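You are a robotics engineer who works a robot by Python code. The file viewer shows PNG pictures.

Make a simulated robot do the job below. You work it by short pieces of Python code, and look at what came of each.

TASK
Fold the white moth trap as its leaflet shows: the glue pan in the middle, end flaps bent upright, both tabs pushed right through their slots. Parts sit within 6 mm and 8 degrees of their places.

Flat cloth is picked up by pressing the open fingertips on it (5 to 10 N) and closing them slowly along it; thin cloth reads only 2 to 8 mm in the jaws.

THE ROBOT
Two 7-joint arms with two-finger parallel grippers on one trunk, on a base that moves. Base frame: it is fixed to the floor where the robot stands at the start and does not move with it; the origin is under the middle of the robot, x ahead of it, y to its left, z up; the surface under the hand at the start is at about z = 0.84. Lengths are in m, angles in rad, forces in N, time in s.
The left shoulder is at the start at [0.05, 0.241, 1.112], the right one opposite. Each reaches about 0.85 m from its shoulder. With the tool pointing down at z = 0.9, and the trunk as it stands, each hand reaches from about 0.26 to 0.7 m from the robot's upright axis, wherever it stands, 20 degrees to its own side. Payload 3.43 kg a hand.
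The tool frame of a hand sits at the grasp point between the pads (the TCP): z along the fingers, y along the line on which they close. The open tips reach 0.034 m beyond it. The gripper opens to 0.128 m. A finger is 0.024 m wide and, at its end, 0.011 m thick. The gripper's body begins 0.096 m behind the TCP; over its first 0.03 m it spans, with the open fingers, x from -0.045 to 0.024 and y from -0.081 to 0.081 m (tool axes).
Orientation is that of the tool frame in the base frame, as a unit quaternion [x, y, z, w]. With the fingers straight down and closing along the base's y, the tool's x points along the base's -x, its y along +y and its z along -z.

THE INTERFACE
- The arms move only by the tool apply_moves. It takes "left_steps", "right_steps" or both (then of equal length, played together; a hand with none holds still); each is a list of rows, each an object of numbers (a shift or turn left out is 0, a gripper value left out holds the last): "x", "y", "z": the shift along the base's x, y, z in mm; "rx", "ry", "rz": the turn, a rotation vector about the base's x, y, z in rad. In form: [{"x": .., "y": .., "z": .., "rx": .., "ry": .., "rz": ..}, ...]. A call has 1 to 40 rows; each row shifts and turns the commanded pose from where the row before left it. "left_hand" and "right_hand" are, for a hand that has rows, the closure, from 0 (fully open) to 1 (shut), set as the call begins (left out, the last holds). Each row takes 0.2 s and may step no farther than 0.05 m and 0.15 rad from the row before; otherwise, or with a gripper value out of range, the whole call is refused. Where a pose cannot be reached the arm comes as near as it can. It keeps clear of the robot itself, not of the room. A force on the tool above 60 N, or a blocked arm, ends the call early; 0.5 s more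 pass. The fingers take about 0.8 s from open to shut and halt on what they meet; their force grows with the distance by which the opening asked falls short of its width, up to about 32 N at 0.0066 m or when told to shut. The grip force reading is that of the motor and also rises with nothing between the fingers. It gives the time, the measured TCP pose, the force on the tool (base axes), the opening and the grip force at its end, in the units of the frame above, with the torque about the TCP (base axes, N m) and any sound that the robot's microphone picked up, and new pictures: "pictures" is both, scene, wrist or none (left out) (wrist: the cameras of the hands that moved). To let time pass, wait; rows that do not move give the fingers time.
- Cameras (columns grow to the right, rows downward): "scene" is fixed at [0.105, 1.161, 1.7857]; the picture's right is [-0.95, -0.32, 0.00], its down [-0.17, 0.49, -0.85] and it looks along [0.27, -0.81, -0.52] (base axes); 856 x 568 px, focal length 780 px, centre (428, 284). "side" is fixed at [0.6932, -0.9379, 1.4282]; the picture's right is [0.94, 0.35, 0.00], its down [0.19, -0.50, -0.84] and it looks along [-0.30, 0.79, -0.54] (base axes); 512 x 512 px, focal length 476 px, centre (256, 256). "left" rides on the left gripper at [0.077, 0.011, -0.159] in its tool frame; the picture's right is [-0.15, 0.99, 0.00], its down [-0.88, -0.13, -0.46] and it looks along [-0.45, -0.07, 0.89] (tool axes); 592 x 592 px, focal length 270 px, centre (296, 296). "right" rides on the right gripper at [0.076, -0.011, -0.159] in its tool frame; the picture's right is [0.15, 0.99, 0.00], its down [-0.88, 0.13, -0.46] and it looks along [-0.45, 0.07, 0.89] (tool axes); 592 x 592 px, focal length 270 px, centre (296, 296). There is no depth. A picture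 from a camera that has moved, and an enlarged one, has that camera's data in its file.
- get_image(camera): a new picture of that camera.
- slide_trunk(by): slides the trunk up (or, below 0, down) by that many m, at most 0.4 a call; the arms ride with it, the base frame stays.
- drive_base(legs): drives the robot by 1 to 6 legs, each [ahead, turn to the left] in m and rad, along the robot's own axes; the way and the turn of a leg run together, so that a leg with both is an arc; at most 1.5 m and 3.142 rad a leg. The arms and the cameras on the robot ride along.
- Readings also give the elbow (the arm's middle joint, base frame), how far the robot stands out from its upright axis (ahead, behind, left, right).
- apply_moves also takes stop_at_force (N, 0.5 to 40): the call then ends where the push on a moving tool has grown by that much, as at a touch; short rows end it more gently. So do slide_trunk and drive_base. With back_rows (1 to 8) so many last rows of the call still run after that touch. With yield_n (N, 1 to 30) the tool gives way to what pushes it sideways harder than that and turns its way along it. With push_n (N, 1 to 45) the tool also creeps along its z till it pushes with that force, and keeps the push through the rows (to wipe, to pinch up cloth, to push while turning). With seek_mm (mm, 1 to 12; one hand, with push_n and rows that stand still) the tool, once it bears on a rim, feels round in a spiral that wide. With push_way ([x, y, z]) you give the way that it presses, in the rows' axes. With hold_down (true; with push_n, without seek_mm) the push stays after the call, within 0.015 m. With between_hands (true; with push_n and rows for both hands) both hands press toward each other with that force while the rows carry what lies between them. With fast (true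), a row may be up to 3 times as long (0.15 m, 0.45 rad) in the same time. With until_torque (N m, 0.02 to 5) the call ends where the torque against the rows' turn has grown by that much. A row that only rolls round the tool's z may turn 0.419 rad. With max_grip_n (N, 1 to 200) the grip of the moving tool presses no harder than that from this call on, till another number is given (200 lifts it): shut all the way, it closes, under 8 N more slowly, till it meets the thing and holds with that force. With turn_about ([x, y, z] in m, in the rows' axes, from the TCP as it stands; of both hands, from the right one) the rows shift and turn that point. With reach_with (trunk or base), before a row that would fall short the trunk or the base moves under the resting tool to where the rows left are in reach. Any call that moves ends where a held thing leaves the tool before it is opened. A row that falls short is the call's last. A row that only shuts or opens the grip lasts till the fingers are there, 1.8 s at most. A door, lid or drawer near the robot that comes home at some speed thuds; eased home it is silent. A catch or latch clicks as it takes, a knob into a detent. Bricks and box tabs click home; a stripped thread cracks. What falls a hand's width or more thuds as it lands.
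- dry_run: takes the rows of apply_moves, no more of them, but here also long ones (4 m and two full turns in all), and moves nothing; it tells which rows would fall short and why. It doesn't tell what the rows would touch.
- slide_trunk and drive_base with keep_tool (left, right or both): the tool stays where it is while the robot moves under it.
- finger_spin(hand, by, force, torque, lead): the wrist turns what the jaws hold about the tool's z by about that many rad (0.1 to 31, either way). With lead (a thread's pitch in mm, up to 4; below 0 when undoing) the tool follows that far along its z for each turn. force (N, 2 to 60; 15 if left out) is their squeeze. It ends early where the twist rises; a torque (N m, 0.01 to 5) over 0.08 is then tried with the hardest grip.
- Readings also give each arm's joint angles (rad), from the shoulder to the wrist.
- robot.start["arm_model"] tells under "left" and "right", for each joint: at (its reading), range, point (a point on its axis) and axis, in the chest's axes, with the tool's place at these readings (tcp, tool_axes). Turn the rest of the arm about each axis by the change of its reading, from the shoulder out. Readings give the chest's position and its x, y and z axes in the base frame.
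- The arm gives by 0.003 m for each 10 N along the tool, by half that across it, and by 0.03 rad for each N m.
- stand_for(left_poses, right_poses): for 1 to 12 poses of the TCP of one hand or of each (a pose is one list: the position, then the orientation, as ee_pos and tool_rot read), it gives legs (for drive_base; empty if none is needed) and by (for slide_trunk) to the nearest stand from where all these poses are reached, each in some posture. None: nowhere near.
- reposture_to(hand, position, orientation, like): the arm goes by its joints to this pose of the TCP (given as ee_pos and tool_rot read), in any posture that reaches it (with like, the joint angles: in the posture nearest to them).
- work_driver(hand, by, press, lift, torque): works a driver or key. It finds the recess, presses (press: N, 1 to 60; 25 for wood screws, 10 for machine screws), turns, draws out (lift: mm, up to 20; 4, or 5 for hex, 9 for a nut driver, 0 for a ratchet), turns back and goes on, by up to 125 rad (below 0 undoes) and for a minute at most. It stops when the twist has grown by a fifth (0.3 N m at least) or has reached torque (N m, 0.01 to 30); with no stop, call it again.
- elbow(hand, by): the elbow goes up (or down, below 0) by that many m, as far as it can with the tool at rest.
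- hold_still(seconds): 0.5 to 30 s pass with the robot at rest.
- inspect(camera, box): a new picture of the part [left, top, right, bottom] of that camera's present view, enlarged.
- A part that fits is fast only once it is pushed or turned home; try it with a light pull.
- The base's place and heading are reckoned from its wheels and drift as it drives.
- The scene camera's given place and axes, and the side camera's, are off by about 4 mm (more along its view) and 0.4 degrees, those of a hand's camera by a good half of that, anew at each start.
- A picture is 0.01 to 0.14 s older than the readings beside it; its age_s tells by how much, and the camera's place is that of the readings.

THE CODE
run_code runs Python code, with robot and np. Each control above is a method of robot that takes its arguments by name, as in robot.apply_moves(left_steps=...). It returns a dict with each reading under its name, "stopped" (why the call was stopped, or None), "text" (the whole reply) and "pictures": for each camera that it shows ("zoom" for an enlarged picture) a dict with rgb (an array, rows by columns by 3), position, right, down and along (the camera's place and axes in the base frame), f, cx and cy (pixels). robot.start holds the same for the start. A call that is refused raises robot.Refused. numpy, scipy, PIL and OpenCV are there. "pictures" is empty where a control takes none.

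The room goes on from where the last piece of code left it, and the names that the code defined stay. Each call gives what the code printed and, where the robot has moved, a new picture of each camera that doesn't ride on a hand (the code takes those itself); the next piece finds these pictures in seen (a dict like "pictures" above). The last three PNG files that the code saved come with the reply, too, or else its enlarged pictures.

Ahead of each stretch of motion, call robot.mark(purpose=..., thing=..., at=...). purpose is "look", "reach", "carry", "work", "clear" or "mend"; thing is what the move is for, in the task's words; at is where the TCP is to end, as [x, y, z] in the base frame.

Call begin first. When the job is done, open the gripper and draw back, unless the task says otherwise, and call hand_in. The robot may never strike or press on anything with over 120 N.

Request:
begin()

```text
The code runs in /workdir/runs/start0.
time_s: 0.0
left_ee_pos: [0.4363, 0.0657, 1.1075]
left_tool_rot: [-0.001, 1.0, 0.0, 0.0]
left_wrist_force: [-0.1, -0.3, 0.4]
left_ft_torque: [0.01, -0.02, -0.02]
left_grip_width: 0.1282
left_grasp_force: 0.1
left_joint angles: [2.108, 0.34, -1.566, 1.452, 2.061, -1.803, 1.173]
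left_elbow: [0.3078, 0.3238, 1.2664]
right_ee_pos: [0.2008, -0.4762, 1.0761]
right_tool_rot: [0.001, 1.0, 0.0, 0.0]
right_wrist_force: [-0.4, -0.5, -0.4]
right_ft_torque: [-0.01, -0.01, -0.03]
right_grip_width: 0.1279
right_grasp_force: 0.1
right_joint angles: [2.033, -0.169, 1.178, 2.079, 0.939, 1.717, 1.091]
right_elbow: [0.3252, -0.2077, 1.2565]
trunk travel left (down, up): [-0.283, 0.118]
robot x, y, heading: [-0.0018, -0.0016, -0.005]
stands out: [0.481, 0.28, 0.385, 0.558]
chest position: [0.0002, 0.0006, 1.1123]
chest axes: [[1.0, 0.0, 0.0], [0.0, 1.0, 0.0], [0.0, 0.0, 1.0]]
at 0 s; pictures: scene, side
```

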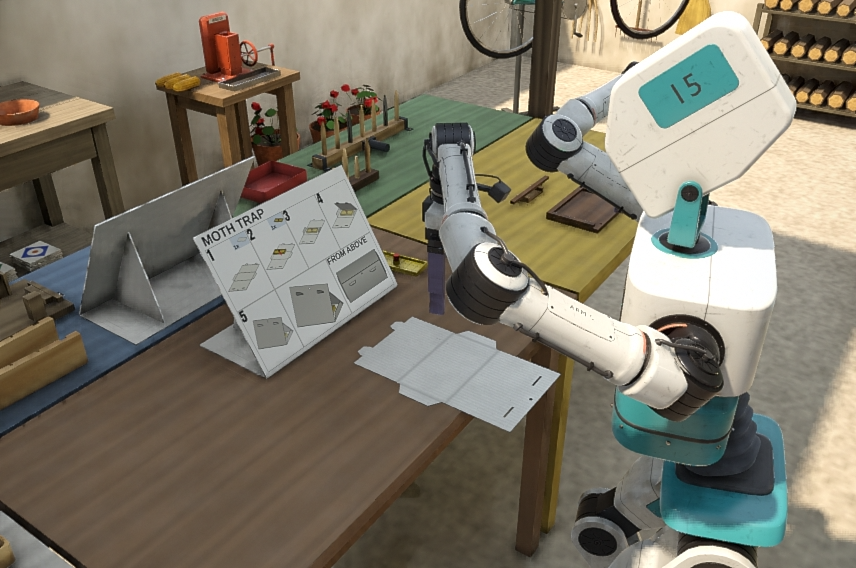

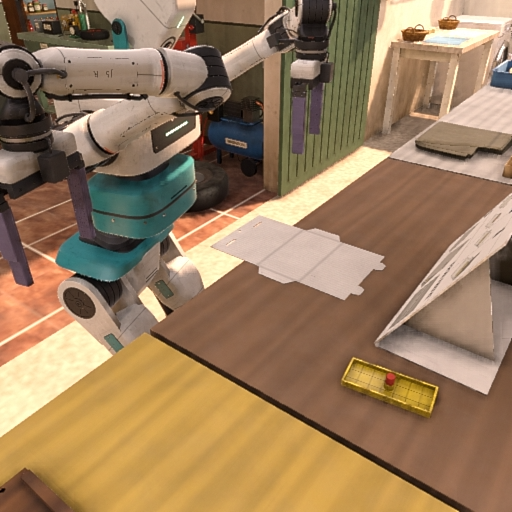

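```python
from PIL import Image
import cv2
def save(p,name):
    Image.fromarray(p['rgb']).save(name)
r=robot.inspect(camera='scene',box=[185,160,405,380]); save(r['pictures']['zoom'],'a.png'); print(r['pictures']['zoom']['rgb'].shape)
r=robot.inspect(camera='scene',box=[345,290,570,440]); save(r['pictures']['zoom'],'b.png')
r=robot.get_image(camera='left'); save(r['pictures']['left'],'c.png')
print(robot.start.keys())
print(robot.start['arm_model'])
```

```text
(568, 856, 3)
dict_keys(['stopped', 'text', 'time_s', 'left_ee_pos', 'left_tool_rot', 'left_wrist_force', 'left_ft_torque', 'left_grip_width', 'left_grasp_force', 'left_joint angles', 'left_elbow', 'right_ee_pos', 'right_tool_rot', 'right_wrist_force', 'right_ft_torque', 'right_grip_width', 'right_grasp_force', 'right_joint angles', 'right_elbow', 'trunk travel left (down, up)', 'robot x, y, heading', 'stands out', 'chest position', 'chest axes', 'pictures', 'arm_model'])
{'left': {'at': [2.10818, 0.33982, -1.56608, 1.45124, 2.06071, -1.8031, 1.17269], 'range': [[-1.15192, 2.96706], [-0.40143, 2.56563], [-2.56563, 2.56563], [0.03491, 2.51327], [-2.86234, 2.86234], [-2.00713, 2.00713], [-3.00197, 3.00197]], 'point': [[0.05, 0.1767, 0.0], [0.05, 0.2411, 0.0], [0.1253, 0.2722, 0.0449], [0.3068, 0.3256, 0.1531], [0.3585, 0.2485, 0.1844], [0.4357, 0.0656, 0.2316], [0.4358, 0.0656, 0.1766]], 'axis': [[0.0, -1.0, 0.0], [-0.5118, 0.0, 0.8591], [-0.8099, -0.3334, -0.4826], [0.5132, -0.0045, -0.8583], [-0.3785, 0.8963, -0.231], [-0.9212, -0.3891, -0.0005], [-0.0008, 0.0006, 1.0]], 'slides': [False, False, False, False, False, False, False], 'tcp': [0.4359, 0.0655, -0.0044], 'tool_axes': [[-1.0, -0.0017, -0.0008], [-0.0016, 1.0, -0.0006], [0.0008, -0.0006, -1.0]]}, 'right': {'at': [2.03331, -0.16895, 1.1774, 2.07921, 0.93811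, 1.71671, 1.09153], 'range': [[-1.15192, 2.96706], [-0.40143, 2.56563], [-2.56563, 2.56563], [0.03491, 2.51327], [-2.86234, 2.86234], [-2.00713, 2.00713], [-3.00197, 3.00197]], 'point': [[0.05, -0.1768, 0.0], [0.05, -0.2412, 0.0], [0.132, -0.2255, 0.0409], [0.3229, -0.2073, 0.1446], [0.294, -0.2974, 0.1703], [0.2007, -0.4763, 0.2001], [0.2007, -0.4764, 0.1451]], 'axis': [[0.0, -1.0, 0.0], [0.4461, 0.0, -0.895], [0.8822, 0.1681, 0.4398], [0.4697, -0.3779, -0.7979], [-0.4575, -0.8771, 0.1461], [0.8867, -0.4624, -0.0001], [-0.0005, -0.0007, -1.0]], 'slides': [False, False, False, False, False, False, False], 'tcp': [0.2006, -0.4765, -0.0359], 'tool_axes': [[-1.0, 0.0015, 0.0005], [0.0015, 1.0, -0.0007], [-0.0005, -0.0007, -1.0]]}}
at 0 s; pictures: a.png, b.png, c.png
```

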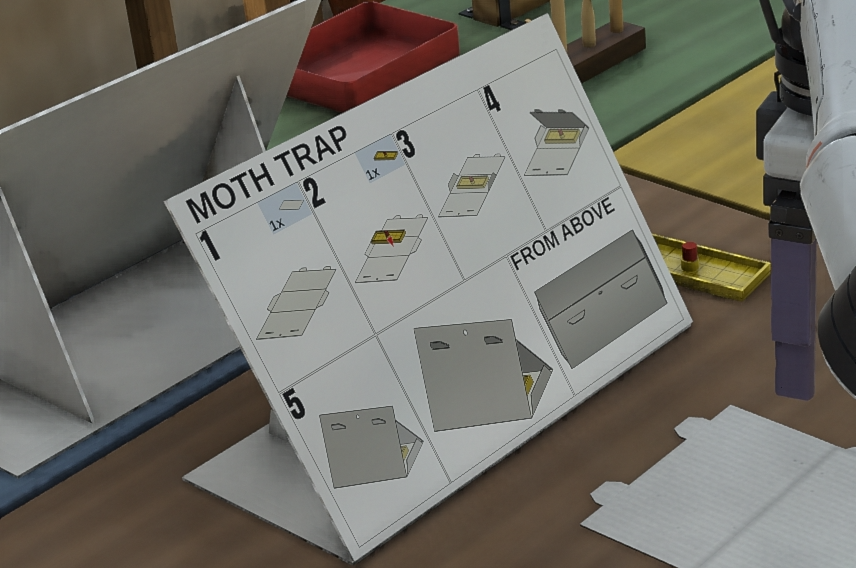

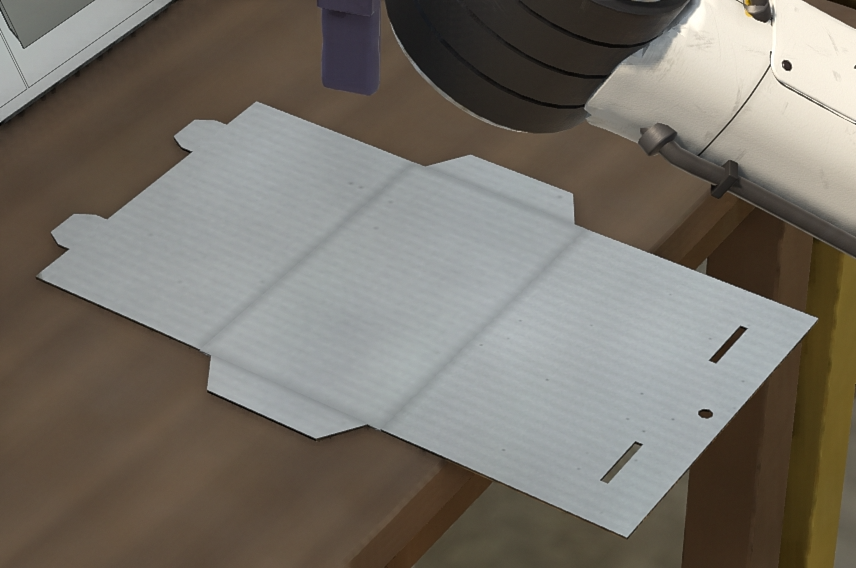

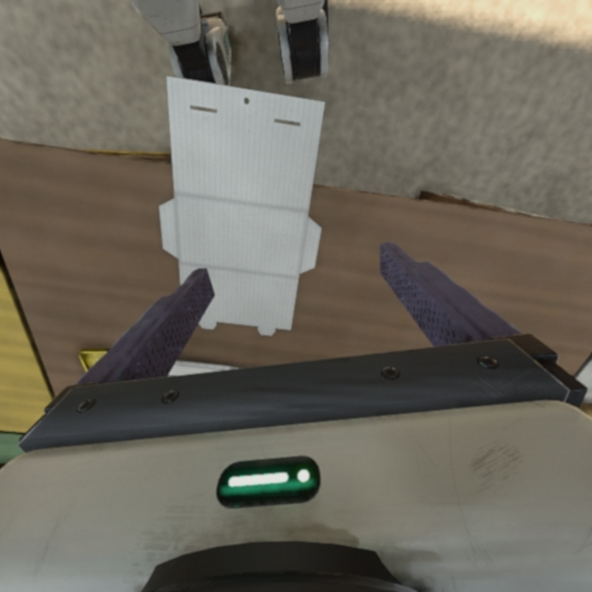

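```python
def zoom(cam,box,name):
    r=robot.inspect(camera=cam,box=box); p=r['pictures']['zoom']; save(p,name); return p
zoom('scene',[220,225,310,300],'a.png')
zoom('scene',[285,185,375,255],'b.png')
zoom('scene',[240,275,350,355],'c.png')
```

```text
at 0 s; pictures: a.png, b.png, c.png
```

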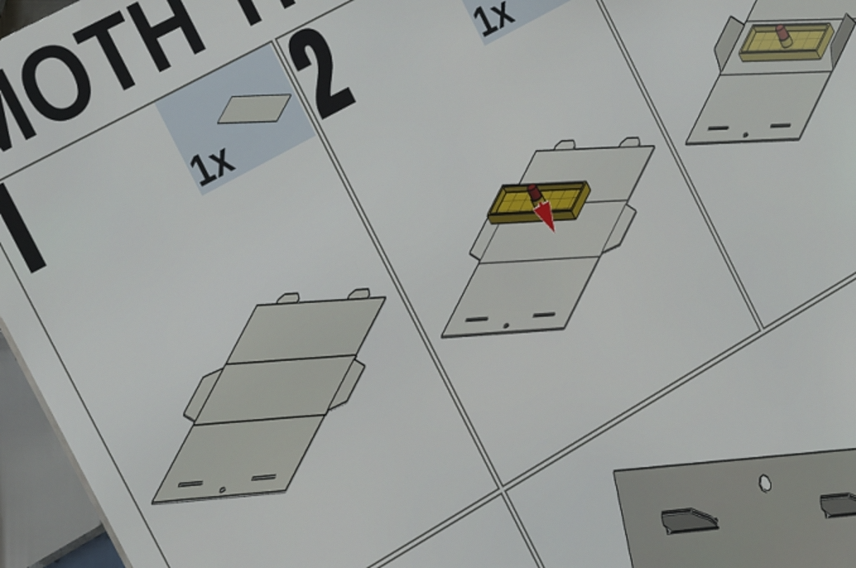

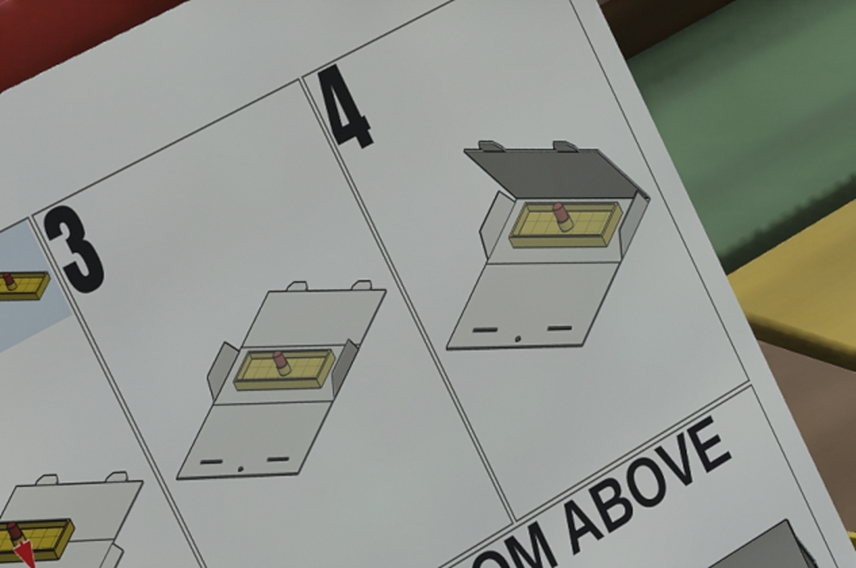

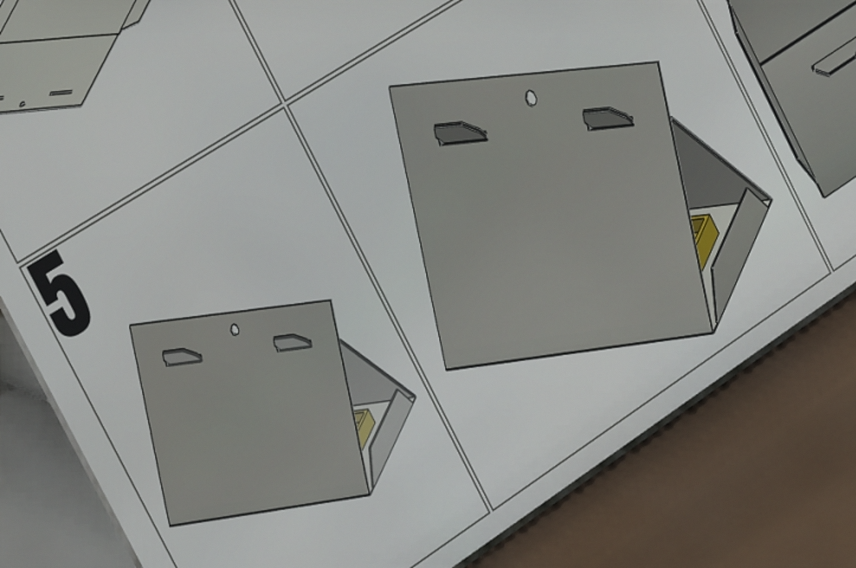

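```python
zoom('scene',[320,240,400,310],'a.png')
zoom('side',[330,335,450,435],'b.png')
zoom('side',[200,190,400,320],'c.png')
```

```text
at 0 s; pictures: a.png, b.png, c.png
```

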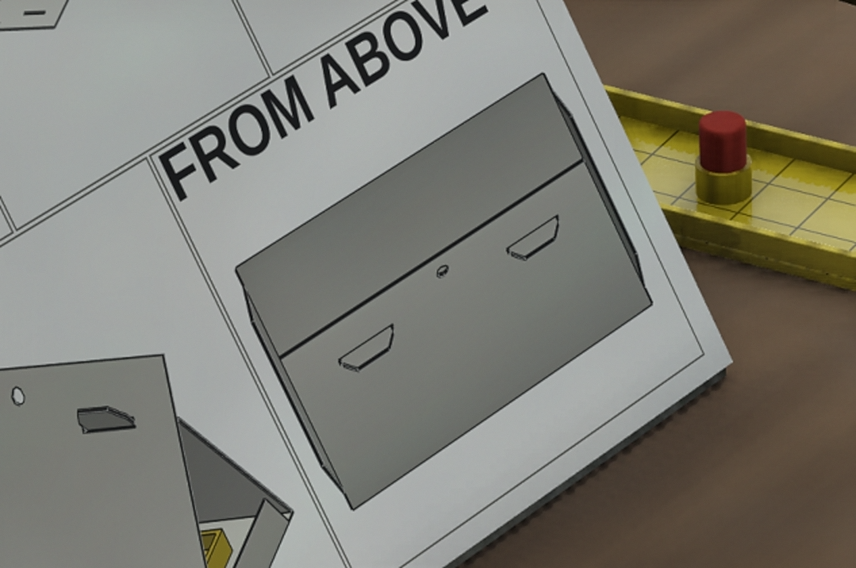

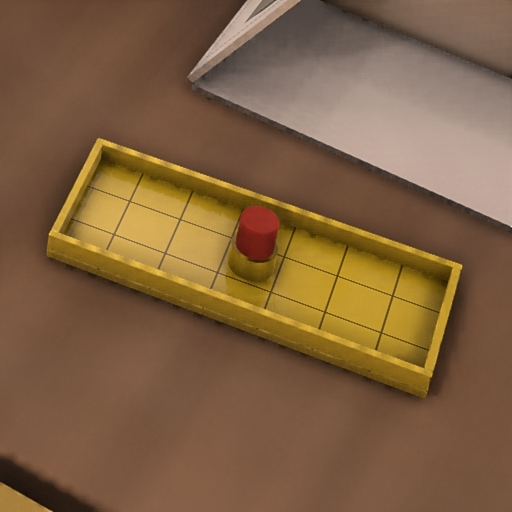

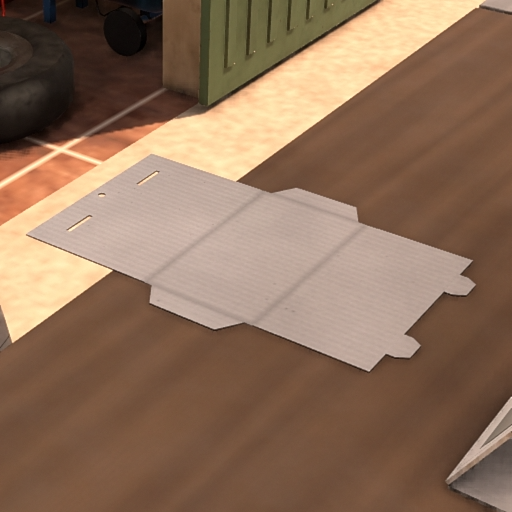

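```python
def ray(p,u,v):
    d=np.array(p['along'])+np.array(p['right'])*(u-p['cx'])/p['f']+np.array(p['down'])*(v-p['cy'])/p['f']
    return np.array(p['position']),d/np.linalg.norm(d)
def onz(p,u,v,z):
    o,d=ray(p,u,v); return o+d*(z-o[2])/d[2]
def proj(p,X):
    q=np.array(X)-np.array(p['position']); z=q@np.array(p['along'])
    return np.array([p['cx']+p['f']*(q@np.array(p['right']))/z,p['cy']+p['f']*(q@np.array(p['down']))/z])
def tri(*obs):
    A=np.zeros((3,3));b=np.zeros(3);R=[]
    for p,u,v in obs:
        o,d=ray(p,u,v); M=np.eye(3)-np.outer(d,d);A+=M;b+=M@o;R.append((o,M))
    X=np.linalg.solve(A,b)
    return X,[round(float(np.linalg.norm(M@(X-o)))*1000,1) for o,M in R]
np.set_printoptions(precision=4,suppress=True,linewidth=150)
Z1=zoom('scene',[345,290,570,440],'a.png')
Z2=zoom('side',[200,160,400,360],'b.png')
Z3=zoom('left',[110,65,390,345],'c.png')
for z in (Z1,Z2,Z3): print({k:v for k,v in z.items() if k!='rgb'})
```

```text
{'position': array([0.105 , 1.161 , 1.7857]), 'right': array([-0.9482, -0.3178,  0.    ]), 'down': array([-0.1657,  0.4942, -0.8534]), 'along': array([ 0.2712, -0.8092, -0.5213]), 'f': 2954.7, 'cx': 316.3, 'cy': -22.7, 'age_s': 0.104}
{'position': array([ 0.6932, -0.9379,  1.4282]), 'right': array([0.9366, 0.3505, 0.    ]), 'down': array([ 0.188 , -0.5025, -0.8439]), 'along': array([-0.2958,  0.7904, -0.5365]), 'f': 1217.8, 'cx': 143.4, 'cy': 245.8, 'age_s': 0.128}
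{'position': array([0.36  , 0.0774, 1.2673]), 'right': array([0.1441, 0.9896, 0.0013]), 'down': array([ 0.881 , -0.1289,  0.4553]), 'along': array([ 0.4507, -0.0644, -0.8903]), 'f': 570.3, 'cx': 393.3, 'cy': 488.4, 'age_s': 0.047}
at 0 s; pictures: a.png, b.png, c.png
```

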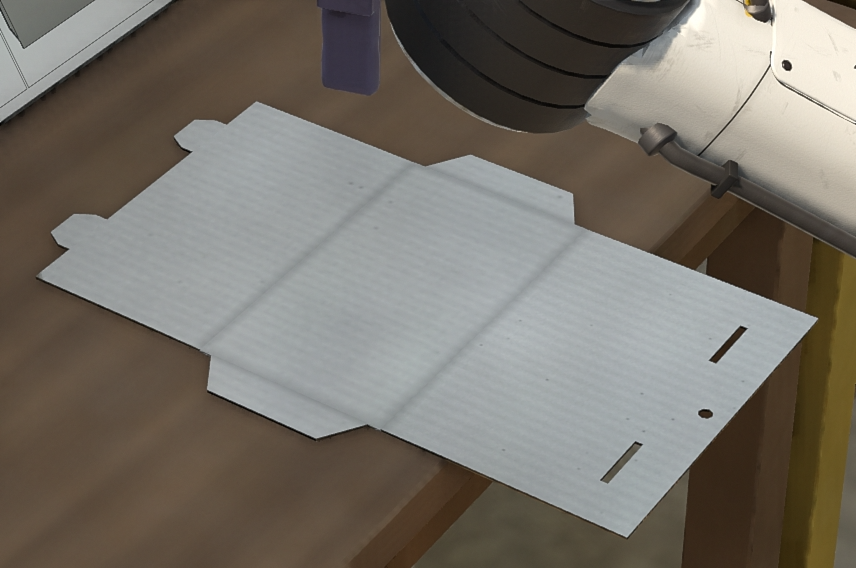

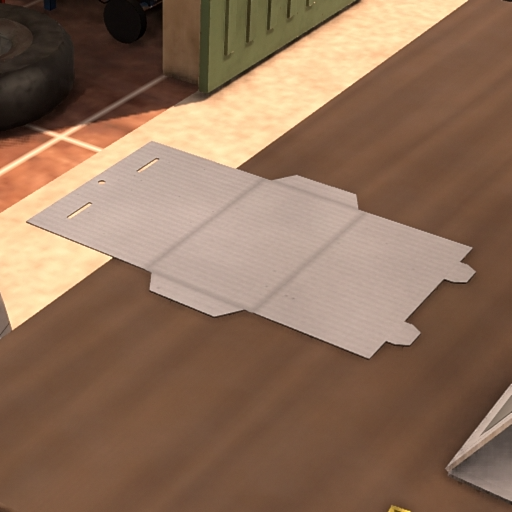

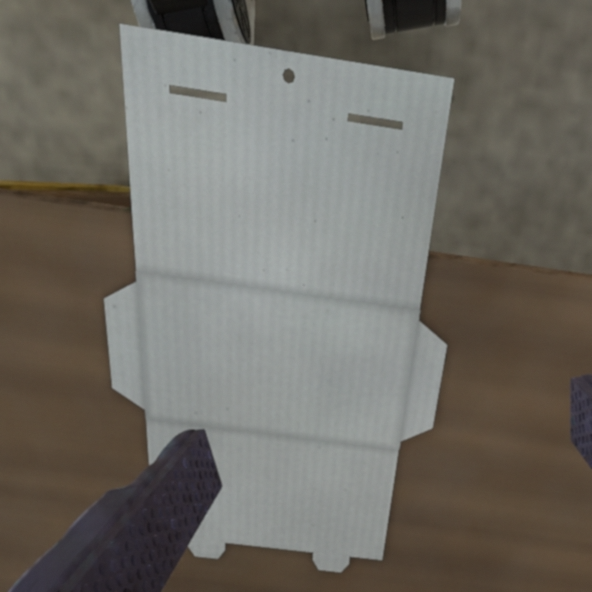

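```python
pts={
'nearL':[(Z1,628,537),(Z2,152,141),(Z3,454,79)],
'nearR':[(Z1,818,319),(Z2,27,221),(Z3,120,24)],
'farL':[(Z1,37,276),(Z2,473,247),(Z3,383,560)],
'farR':[(Z1,257,101),(Z2,370,358)],
'flapL_near':[(Z1,316,438),(Z2,297,175),(Z3,447,344)],
'flapL_far':[(Z1,207,390),(Z2,356,194),(Z3,433,429)],
'flapR_near':[(Z1,573,194),(Z2,150,290),(Z3,104,298)],
'flapR_far':[(Z1,471,154),(Z2,215,316),(Z3,112,388)],
'hole':[(Z1,706,413),(Z2,102,182),(Z3,289,75)],
}
for k,o in pts.items():
    print(k,*tri(*o),[onz(p,u,v,0.842)[:2] for p,u,v in o])
```

```text
nearL [0.3017 0.1242 0.839 ] [3.2, 3.4, 0.3] [array([0.2982, 0.1259]), array([0.3073, 0.1187]), array([0.3018, 0.124 ])]
nearR [ 0.2472 -0.0685  0.8394] [3.3, 4.5, 1.5] [array([ 0.2436, -0.0658]), array([ 0.2539, -0.072 ]), array([ 0.2468, -0.0688])]
farL [0.6443 0.0269 0.8413] [4.1, 3.0, 1.1] [array([0.6394, 0.0284]), array([0.6472, 0.0273]), array([0.6452, 0.0271])]
farR [ 0.5898 -0.1657  0.8408] [4.0, 4.0] [array([ 0.5849, -0.1641]), array([ 0.5938, -0.1655])]
flapL_near [0.4627 0.1035 0.8399] [3.0, 3.1, 0.2] [array([0.459 , 0.1052]), array([0.4664, 0.1009]), array([0.462 , 0.1034])]
flapL_far [0.5265 0.0856 0.8405] [3.5, 2.2, 1.3] [array([0.5222, 0.0878]), array([0.5289, 0.0843]), array([0.5274, 0.0855])]
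flapR_near [ 0.3947 -0.136   0.8397] [3.4, 4.1, 1.1] [array([ 0.3905, -0.1329]), array([ 0.3998, -0.1378]), array([ 0.394, -0.136])]
flapR_far [ 0.4586 -0.1543  0.8406] [3.9, 4.1, 0.9] [array([ 0.454, -0.152]), array([ 0.4629, -0.1545]), array([ 0.4583, -0.1546])]
hole [0.2857 0.0245 0.8395] [2.9, 3.7, 0.8] [array([0.2825, 0.0261]), array([0.2913, 0.0204]), array([0.2853, 0.0245])]
at 0 s; pictures: none, as the robot has not moved
```

```python
nL=onz(Z3,454,79,0.8405);nR=onz(Z3,120,24,0.8405);fL=onz(Z3,383,560,0.8405)
th=np.arctan2(*(fL-nL)[[1,0]]); th2=np.arctan2(*(nL-nR)[[1,0]])-np.pi/2
print(np.degrees([th,th2]),np.linalg.norm(nL-nR),np.linalg.norm(fL-nL))
TH=(th+th2)/2
U=np.array([np.cos(TH),np.sin(TH),0]);V=np.array([-np.sin(TH),np.cos(TH),0]);W=np.array([0,0,1.])
C0=np.mean([onz(*pts[k][2],0.8405) for k in pts if 'flap' in k],axis=0);print(C0)
def rect(p,C,U,V,ur,vr,s,name=None,grid=0.02):
    us=np.arange(ur[0],ur[1],1/s);vs=np.arange(vr[1],vr[0],-1/s)
    uu,vv=np.meshgrid(us,vs)
    q=C+uu[...,None]*U+vv[...,None]*V-p['position']
    z=q@p['along']
    mx=(p['cx']+p['f']*(q@p['right'])/z).astype(np.float32);my=(p['cy']+p['f']*(q@p['down'])/z).astype(np.float32)
    im=cv2.remap(p['rgb'],mx,my,cv2.INTER_CUBIC).copy()
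    if grid:
        for u in np.arange(np.ceil(ur[0]/grid)*grid,ur[1],grid):
            x=int(round((u-ur[0])*s));cv2.line(im,(x,0),(x,10),(255,0,0),1);cv2.putText(im,'%d'%round(u*1000),(x-12,22),0,0.35,(255,255,0),1)
            for v in np.arange(np.ceil(vr[0]/grid)*grid,vr[1],grid):
                y=int(round((vr[1]-v)*s));cv2.circle(im,(x,y),1,(255,0,0),-1)
        for v in np.arange(np.ceil(vr[0]/grid)*grid,vr[1],grid):
            y=int(round((vr[1]-v)*s));cv2.putText(im,'%d'%round(v*1000),(0,y+4),0,0.35,(255,255,0),1)
    if name: Image.fromarray(im).save(name)
    return im
rect(Z3,C0,U,V,(-0.22,0.2),(-0.14,0.14),3000,'a.png')
rect(Z1,C0,U,V,(-0.22,0.2),(-0.14,0.14),3000,'b.png');
```

```text
[-15.7597 -15.9279] 0.20123312773121205 0.35802120695758666
[ 0.4608 -0.0258  0.8405]
at 0 s; pictures: a.png, b.png
```

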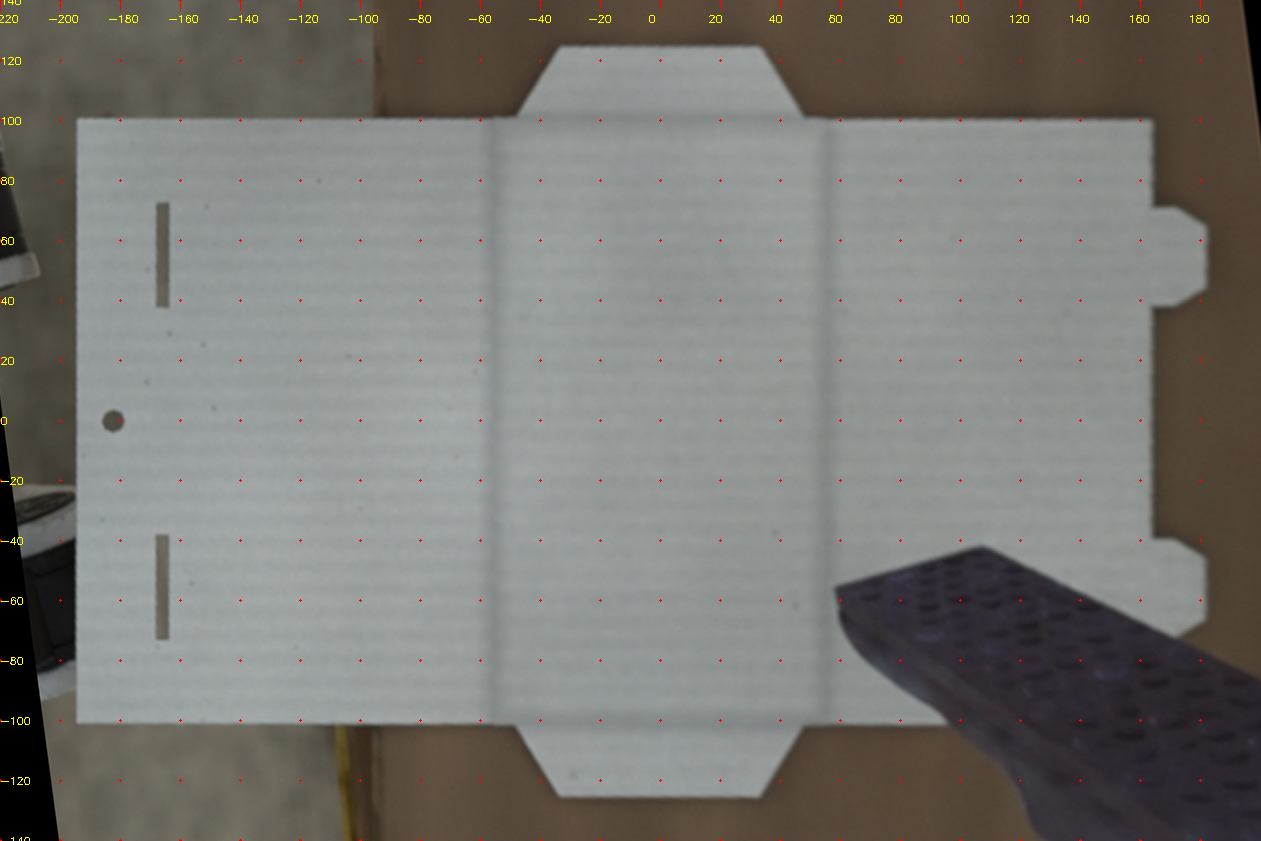

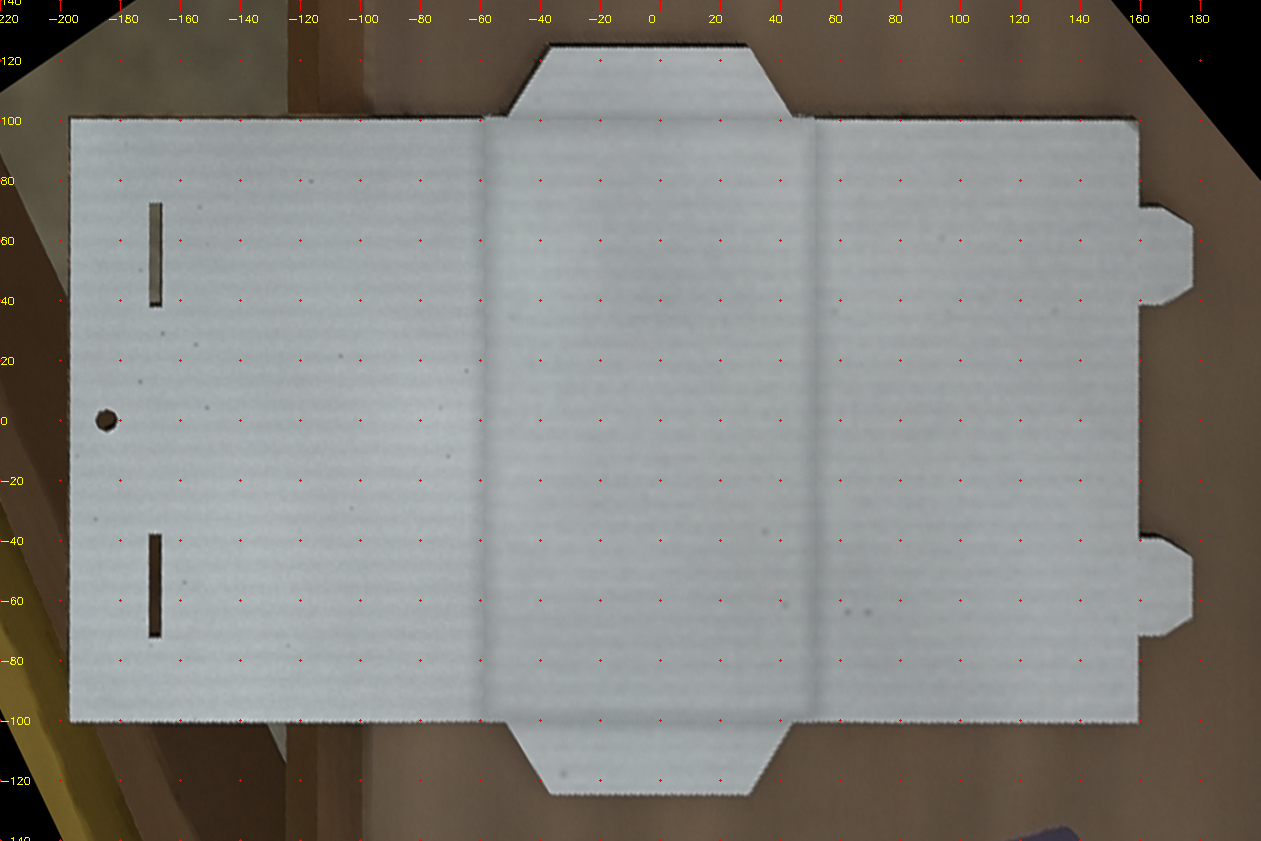

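```python
Za=zoom('scene',[352,335,412,375],'a.png')
Zb=zoom('scene',[405,270,480,320],'b.png')
Zc=zoom('side',[270,80,350,160],'c.png')
```

```text
at 0 s; pictures: a.png, b.png, c.png
```

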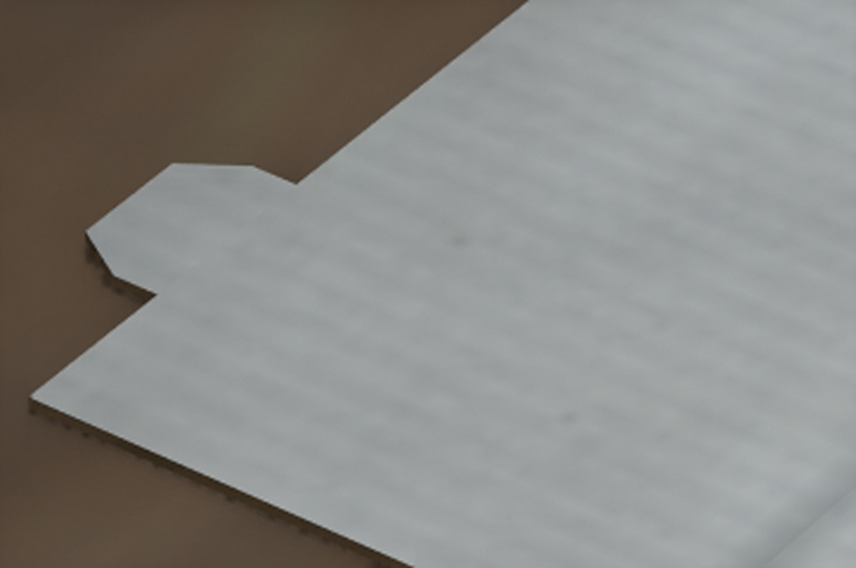

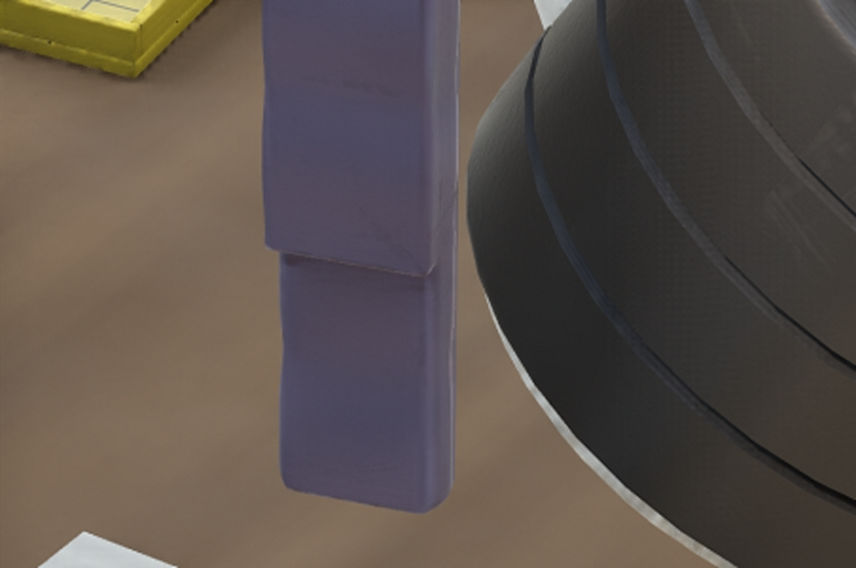

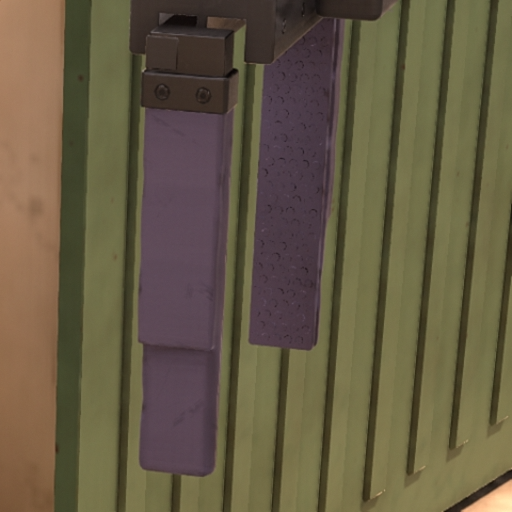

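```python
Zd=zoom('left',[365,230,485,350],'a.png')
Ze=zoom('side',[0,160,130,290],'b.png')
r=robot.get_image(camera='right'); save(r['pictures']['right'],'c.png'); R0=r['pictures']['right']
```

```text
at 0 s; pictures: a.png, b.png, c.png
```

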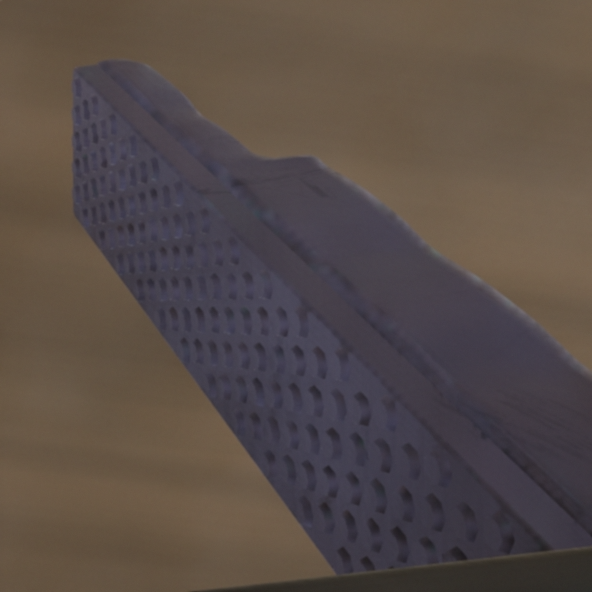

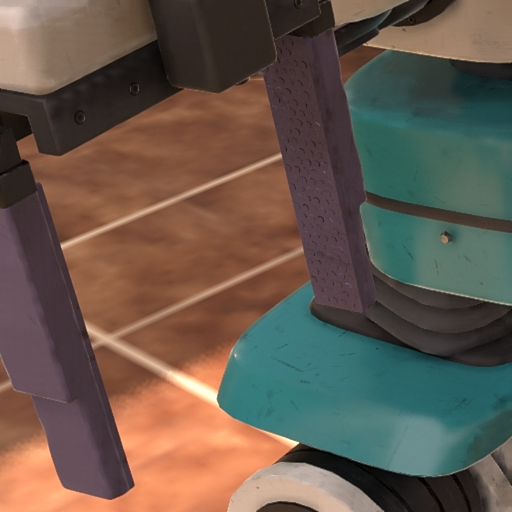

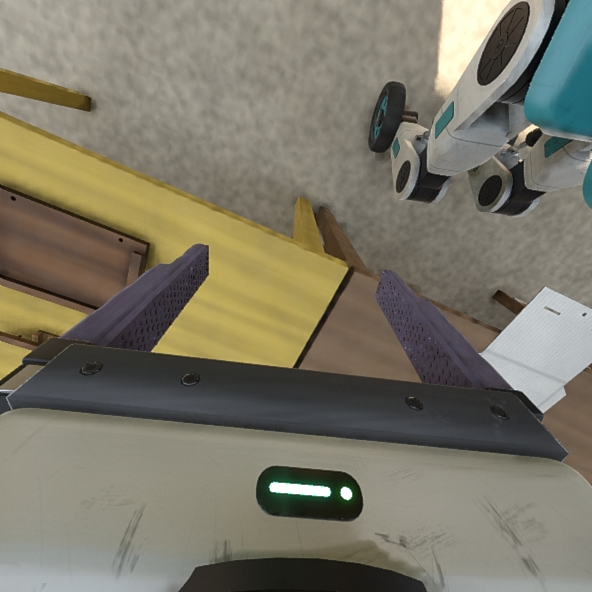

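```python
Zp=zoom('side',[330,325,450,445],'a.png')
Zq=zoom('scene',[375,240,435,280],'b.png')
S=robot.start['pictures']
Zr=zoom('left',[60,330,140,410],'c.png')
print('leaflet')
for nm,o in {'botR':[(S['scene'],398,285),(S['side'],375,344)]}.items(): print(nm,tri(*o))
for uv in [(267,378),(200,345),(398,285)]: print(onz(S['scene'],*uv,0.84))
for uv in [(375,344),(488,394)]: print(onz(S['side'],*uv,0.84))
```

```text
leaflet
botR (array([ 0.6656, -0.2769,  0.8429]), [5.3, 5.3])
[0.7822 0.1244 0.84  ]
[0.9659 0.071  0.84  ]
[ 0.6616 -0.2806  0.84  ]
[ 0.6705 -0.2711  0.84  ]
[ 0.8555 -0.3239  0.84  ]
at 0 s; pictures: a.png, b.png, c.png
```

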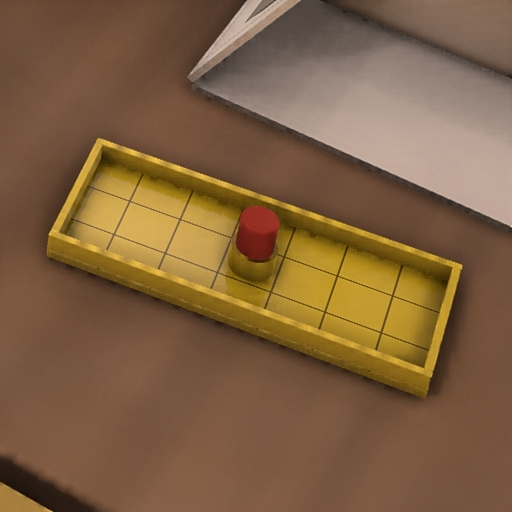

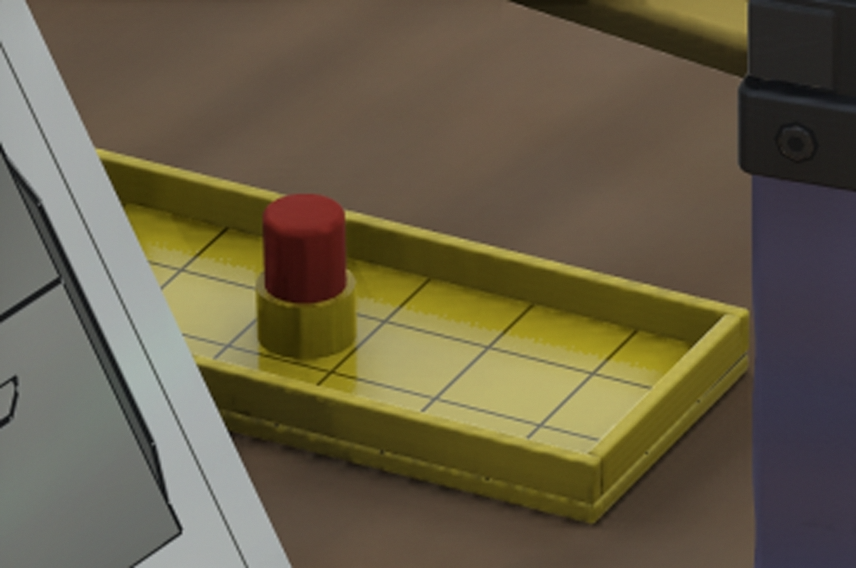

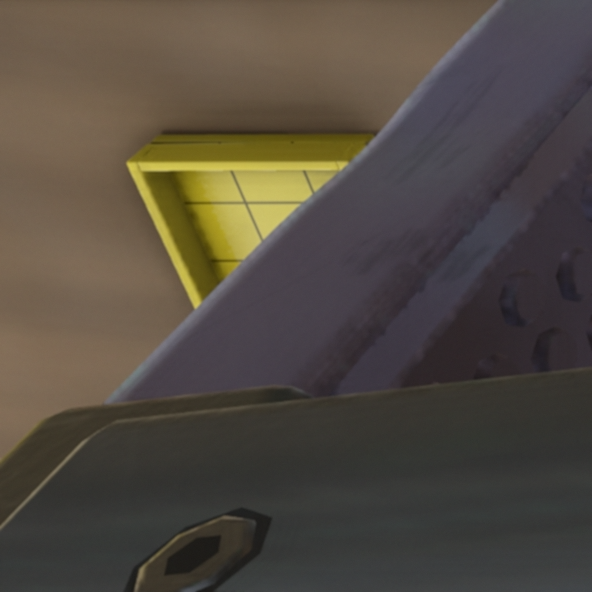

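```python
print('corner nearR top',tri((Zp,49,234),(Zq,748,311),(Zr,127,162)))
print('corner nearR bot',tri((Zp,48,256),(Zq,750,365),(Zr,161,134)))
print('corner nearL top',tri((Zp,100,140),(Zq,601,465)))
print('lure top',tri((Zp,259,219),(Zq,304,212)))
for z in (0.851,0.853):
    c=[onz(Zp,*uv,z) for uv in [(49,234),(100,140),(462,265),(431,375)]]
    print(np.array(c),np.mean(c,axis=0),[np.linalg.norm(c[i]-c[(i+1)%4]) for i in range(4)],np.degrees(np.arctan2(*(c[2]+c[3]-c[0]-c[1])[[1,0]])))
print('leaflet top R',tri((S['scene'],341,166),(S['side'],511,193)))
for z in (1.0,1.05,1.08,1.1): print(onz(S['scene'],341,166,z),onz(S['scene'],194,238,z))
```

```text
corner nearR top (array([ 0.6294, -0.3882,  0.851 ]), [4.1, 4.1, 0.9])
corner nearR bot (array([ 0.6297, -0.3883,  0.8396]), [4.6, 4.5, 0.3])
corner nearL top (array([ 0.6372, -0.3315,  0.8501]), [4.9, 4.9])
lure top (array([ 0.7022, -0.3689,  0.8669]), [3.8, 3.8])
[[ 0.6332 -0.3864  0.851 ]
 [ 0.6419 -0.3305  0.851 ]
 [ 0.7794 -0.3479  0.851 ]
 [ 0.7717 -0.4041  0.851 ]] [ 0.7066 -0.3672  0.851 ] [np.float64(0.056546465622256), np.float64(0.13861411053562897), np.float64(0.05673500058234188), np.float64(0.13955831098857568)] -7.235751413711818
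[[ 0.6334 -0.3883  0.853 ]
 [ 0.6421 -0.3326  0.853 ]
 [ 0.7791 -0.3499  0.853 ]
 [ 0.7714 -0.4059  0.853 ]] [ 0.7065 -0.3692  0.853 ] [np.float64(0.05635053192294122), np.float64(0.13813381216232462), np.float64(0.05653841360873706), np.float64(0.13907474095743022)] -7.235751413711813
leaflet top R (array([ 0.7952, -0.26  ,  1.1398]), [20.1, 20.1])
[ 0.9102 -0.5386  1.    ] [ 1.0481 -0.0785  1.    ]
[ 0.859  -0.4305  1.05  ] [0.988  0.0004 1.05  ]
[ 0.8282 -0.3656  1.08  ] [0.952  0.0477 1.08  ]
[ 0.8077 -0.3223  1.1   ] [0.928  0.0792 1.1   ]
at 0 s; pictures: none, as the robot has not moved
```

```python
from scipy.spatial.transform import Rotation as Rot, Slerp, RotationSpline
from scipy.interpolate import CubicSpline, PchipInterpolator
rad=np.radians
RD=Rot.from_quat([0,1,0,0])
def rv(ax,deg): return Rot.from_rotvec(np.array(ax,float)/np.linalg.norm(ax)*rad(deg))
def down(yaw): return rv(W,yaw)*RD
last=dict(robot.start)
CMD={h:(np.array(last[h+'_ee_pos']),Rot.from_quat(last[h+'_tool_rot'])) for h in ('left','right')}
def meas(h,r=None):
    r=r or last; return np.array(r[h+'_ee_pos']),Rot.from_quat(r[h+'_tool_rot'])
def tcp_for(pt,R,off): return np.array(pt)-R.apply(off)
def path(start,wps,n,ease=True):
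    P=[start]+list(wps)
    d=[max(np.linalg.norm(b[0]-a[0]),0.25*(b[1]*a[1].inv()).magnitude(),1e-5) for a,b in zip(P,P[1:])]
    s=np.r_[0,np.cumsum(d)]/sum(d)
    t=np.arange(1,n+1)/n
    if ease: t=0.25*t+0.75*(0.5-0.5*np.cos(np.pi*t))
    t=np.clip(t,0,s[-1])
    pos=PchipInterpolator(s,np.array([p[0] for p in P]))(t)
    R0=P[0][1]
    rvs=PchipInterpolator(s,np.array([(p[1]*R0.inv()).as_rotvec() for p in P]))(t)
    return [(pos[i],Rot.from_rotvec(rvs[i])*R0) for i in range(n)]
def rows(start,poses):
    out=[];p0,R0=start
    for p,R in poses:
        d=(p-p0)*1000;w=(R*R0.inv()).as_rotvec()
        out.append(dict(x=float(d[0]),y=float(d[1]),z=float(d[2]),rx=float(w[0]),ry=float(w[1]),rz=float(w[2])));p0,R0=p,R
    return out
def sh(X): 
    X=np.array(X)-C0; return np.round(np.array([X@U,X@V,X[2]])*1000,1)
def shv(F): F=np.array(F); return np.round([F@U,F@V,F[2]],2)
def SH(u,v,z): return C0+(u*U+v*V+z*W)/1000
def report(r,hs=('left','right')):
    print('t',r['time_s'],'stopped:',r['stopped'],{k:v for k,v in r.items() if 'sound' in k or 'hear' in k})
    for h in hs:
        p,R=meas(h,r)
        print(' ',h,'tcp',p,'tip(sheet)',sh(p+R.apply([0,0,0.034])),'meas-cmd',shv((p-CMD[h][0])*1000),'rot',shv(np.degrees((R*CMD[h][1].inv()).as_rotvec())),'F',shv(r[h+'_wrist_force']),'T',shv(r[h+'_ft_torque']),'w',r[h+'_grip_width'],'g',r[h+'_grasp_force'])
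def go(left=None,right=None,quiet=False,**kw):
    global last
    a={}
    if left: a['left_steps']=rows(CMD['left'],left)
    if right: a['right_steps']=rows(CMD['right'],right)
    r=robot.apply_moves(**a,**kw); last=r
    for h,ps in (('left',left),('right',right)):
        if ps: CMD[h]=ps[-1]
    if not quiet: report(r)
    if r['stopped'] or 'push_n' in kw:
        for h,ps in (('left',left),('right',right)):
            if ps: CMD[h]=(meas(h)[0],CMD[h][1] if (meas(h)[1]*CMD[h][1].inv()).magnitude()<0.02 else meas(h)[1])
    return r
def dry(left=None,right=None):
    a={}
    if left: a['left_steps']=rows(CMD['left'],left)
    if right: a['right_steps']=rows(CMD['right'],right)
    r=robot.dry_run(**a); print(r['text']); return r
def clos(w): return float(1-w/0.128)
THd=np.degrees(TH)
PAN=np.array([0.7025,-0.3685,0.839]); pa=-7.2; beta=22
def Rpan(yaw): return rv(W,yaw)*rv([0,1,0],-beta)*RD
Rp=Rpan(pa); print(Rp.as_matrix())
TIP=[0,0,0.034]
g=tcp_for(PAN+[0,0,0.007],Rp,TIP)
pre=g+np.array([-0.02,0,0.06])
Rq=Rpan(THd+90); pl=tcp_for(C0+[0,0,0.007],Rq,TIP)
p1=path(CMD['right'],[(np.array([0.55,-0.39,1.02]),Rp),(pre,Rp)],16)
dry(right=p1+[(g,Rp),(g+[-0.02,0,0.05],Rp),(pl+[0,0,0.04],Rq),(pl,Rq)]);
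```

```text
[[-0.9199  0.1253  0.3717]
 [ 0.1162  0.9921 -0.047 ]
 [-0.3746  0.     -0.9272]]
right hand would fall short: row 19, 20 (row 19: the arm would meet the robot's body; short by 0.295 m and 1.065 rad; another posture of the arm reaches the last pose; with reach_with the robot looks for a place from which the rows are in reach)
at 0 s; pictures: scene, side
```

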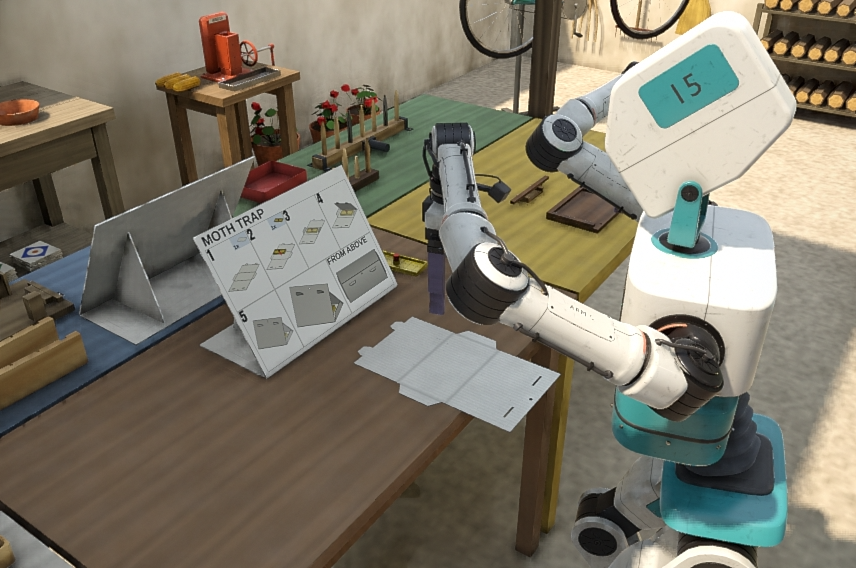

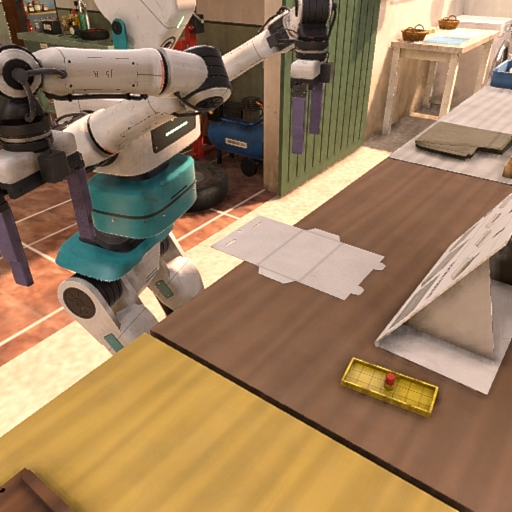

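```python
AM=robot.start['arm_model']
def fk(h,q,chest=None):
    m=AM[h];chest=np.array(last['chest position']) if chest is None else chest
    R=Rot.identity();t=np.zeros(3);P=[];A=[]
    for i in range(7):
        p=R.apply(m['point'][i])+t;a=R.apply(m['axis'][i]);P.append(p+chest);A.append(a)
        Ri=Rot.from_rotvec(a/np.linalg.norm(a)*(q[i]-m['at'][i]))
        t=Ri.apply(t-p)+p;R=Ri*R
    return R.apply(m['tcp'])+t+chest,R*Rot.from_matrix(np.array(m['tool_axes']).T),np.array(P),np.array(A)
def ik(h,q,p,R,it=30,chest=None):
    q=np.array(q,float);lo,hi=np.array(AM[h]['range']).T
    for _ in range(it):
        pp,RR,P,A=fk(h,q,chest)
        e=np.r_[p-pp,0.3*(R*RR.inv()).as_rotvec()]
        if np.linalg.norm(e)<1e-5:break
        J=np.vstack([np.cross(A,pp-P).T,0.3*A.T])
        dq=J.T@np.linalg.solve(J@J.T+1e-4*np.eye(6),e)
        q=np.clip(q+dq*min(1,0.3/np.abs(dq).max()),lo,hi)
    return q,np.linalg.norm(e)
def track(h,poses,q=None,every=4):
    q=last[h+'_joint angles'] if q is None else q
    for i,(p,R) in enumerate(poses):
        q,e=ik(h,q,p,R)
        if i%every==every-1 or i==len(poses)-1: print(i,np.round(q,2),round(e,4),fk(h,q)[2][3])
    return q
RL=rv(U,-2.5)*down(THd)
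Lready=(SH(0,125,34+50),RL)
p2=path((g,Rp),[(g+[-0.03,0,0.04],Rp),(np.array([0.53,-0.29,0.94]),Rpan(20)),(pl+[0,0,0.04],Rq)],16)
pr=p1+[(g,Rp)]+p2+[(pl,Rq)]
track('right',pr)
plft=path(CMD['left'],[Lready],16); plft+= [plft[-1]]*(len(pr)-16)
dry(left=plft,right=pr);
track('left',plft,every=16)
```

```text
3 [ 1.97 -0.31  1.23  2.05  1.16  1.8   1.36] 0.0 [ 0.3255 -0.1644  1.2346]
7 [ 1.65 -0.4   1.15  1.87  1.71  1.9   1.87] 0.011 [ 0.3411 -0.1363  1.1446]
11 [ 1.5  -0.37  1.13  1.41  2.    1.71  2.34] 0.0 [ 0.3457 -0.1455  1.1004]
15 [ 1.46 -0.27  1.18  1.06  2.06  1.51  2.56] 0.0 [ 0.3527 -0.1749  1.0855]
19 [ 1.41 -0.31  1.19  1.15  2.08  1.5   2.51] 0.0 [ 0.3487 -0.1643  1.0723]
23 [ 1.09 -0.4   0.77  1.8   2.37  2.01  2.01] 0.0449 [ 0.3146 -0.1323  0.9903]
27 [ 1.03 -0.4   0.57  2.12  2.05  2.01  1.42] 0.3142 [ 0.3076 -0.1294  0.9785]
31 [ 0.94 -0.4   0.21  2.07  1.88  2.01  1.23] 0.4539 [ 0.2943 -0.1233  0.9599]
33 [ 0.6  -0.4   0.05  1.89  2.86  2.01  1.89] 0.1698 [ 0.2284 -0.1204  0.888 ]
right hand would fall short: row 24, 25, 26, 27, 28, 29, 30, 31, 32, 33, 34 (row 24: the arm would meet the robot's body; short by 0.024 m and 0.105 rad; another posture of the arm reaches the last pose; with reach_with the robot looks for a place from which the rows are in reach)
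15 [ 1.77  0.44 -1.71  1.52  1.79 -1.5   0.78] 0.0 [0.3336 0.3561 1.168 ]
31 [ 1.77  0.44 -1.71  1.52  1.79 -1.5   0.78] 0.0 [0.3336 0.3561 1.168 ]
33 [ 1.77  0.44 -1.71  1.52  1.79 -1.5   0.78] 0.0 [0.3336 0.3561 1.168 ]
at 0 s; pictures: scene, side
```

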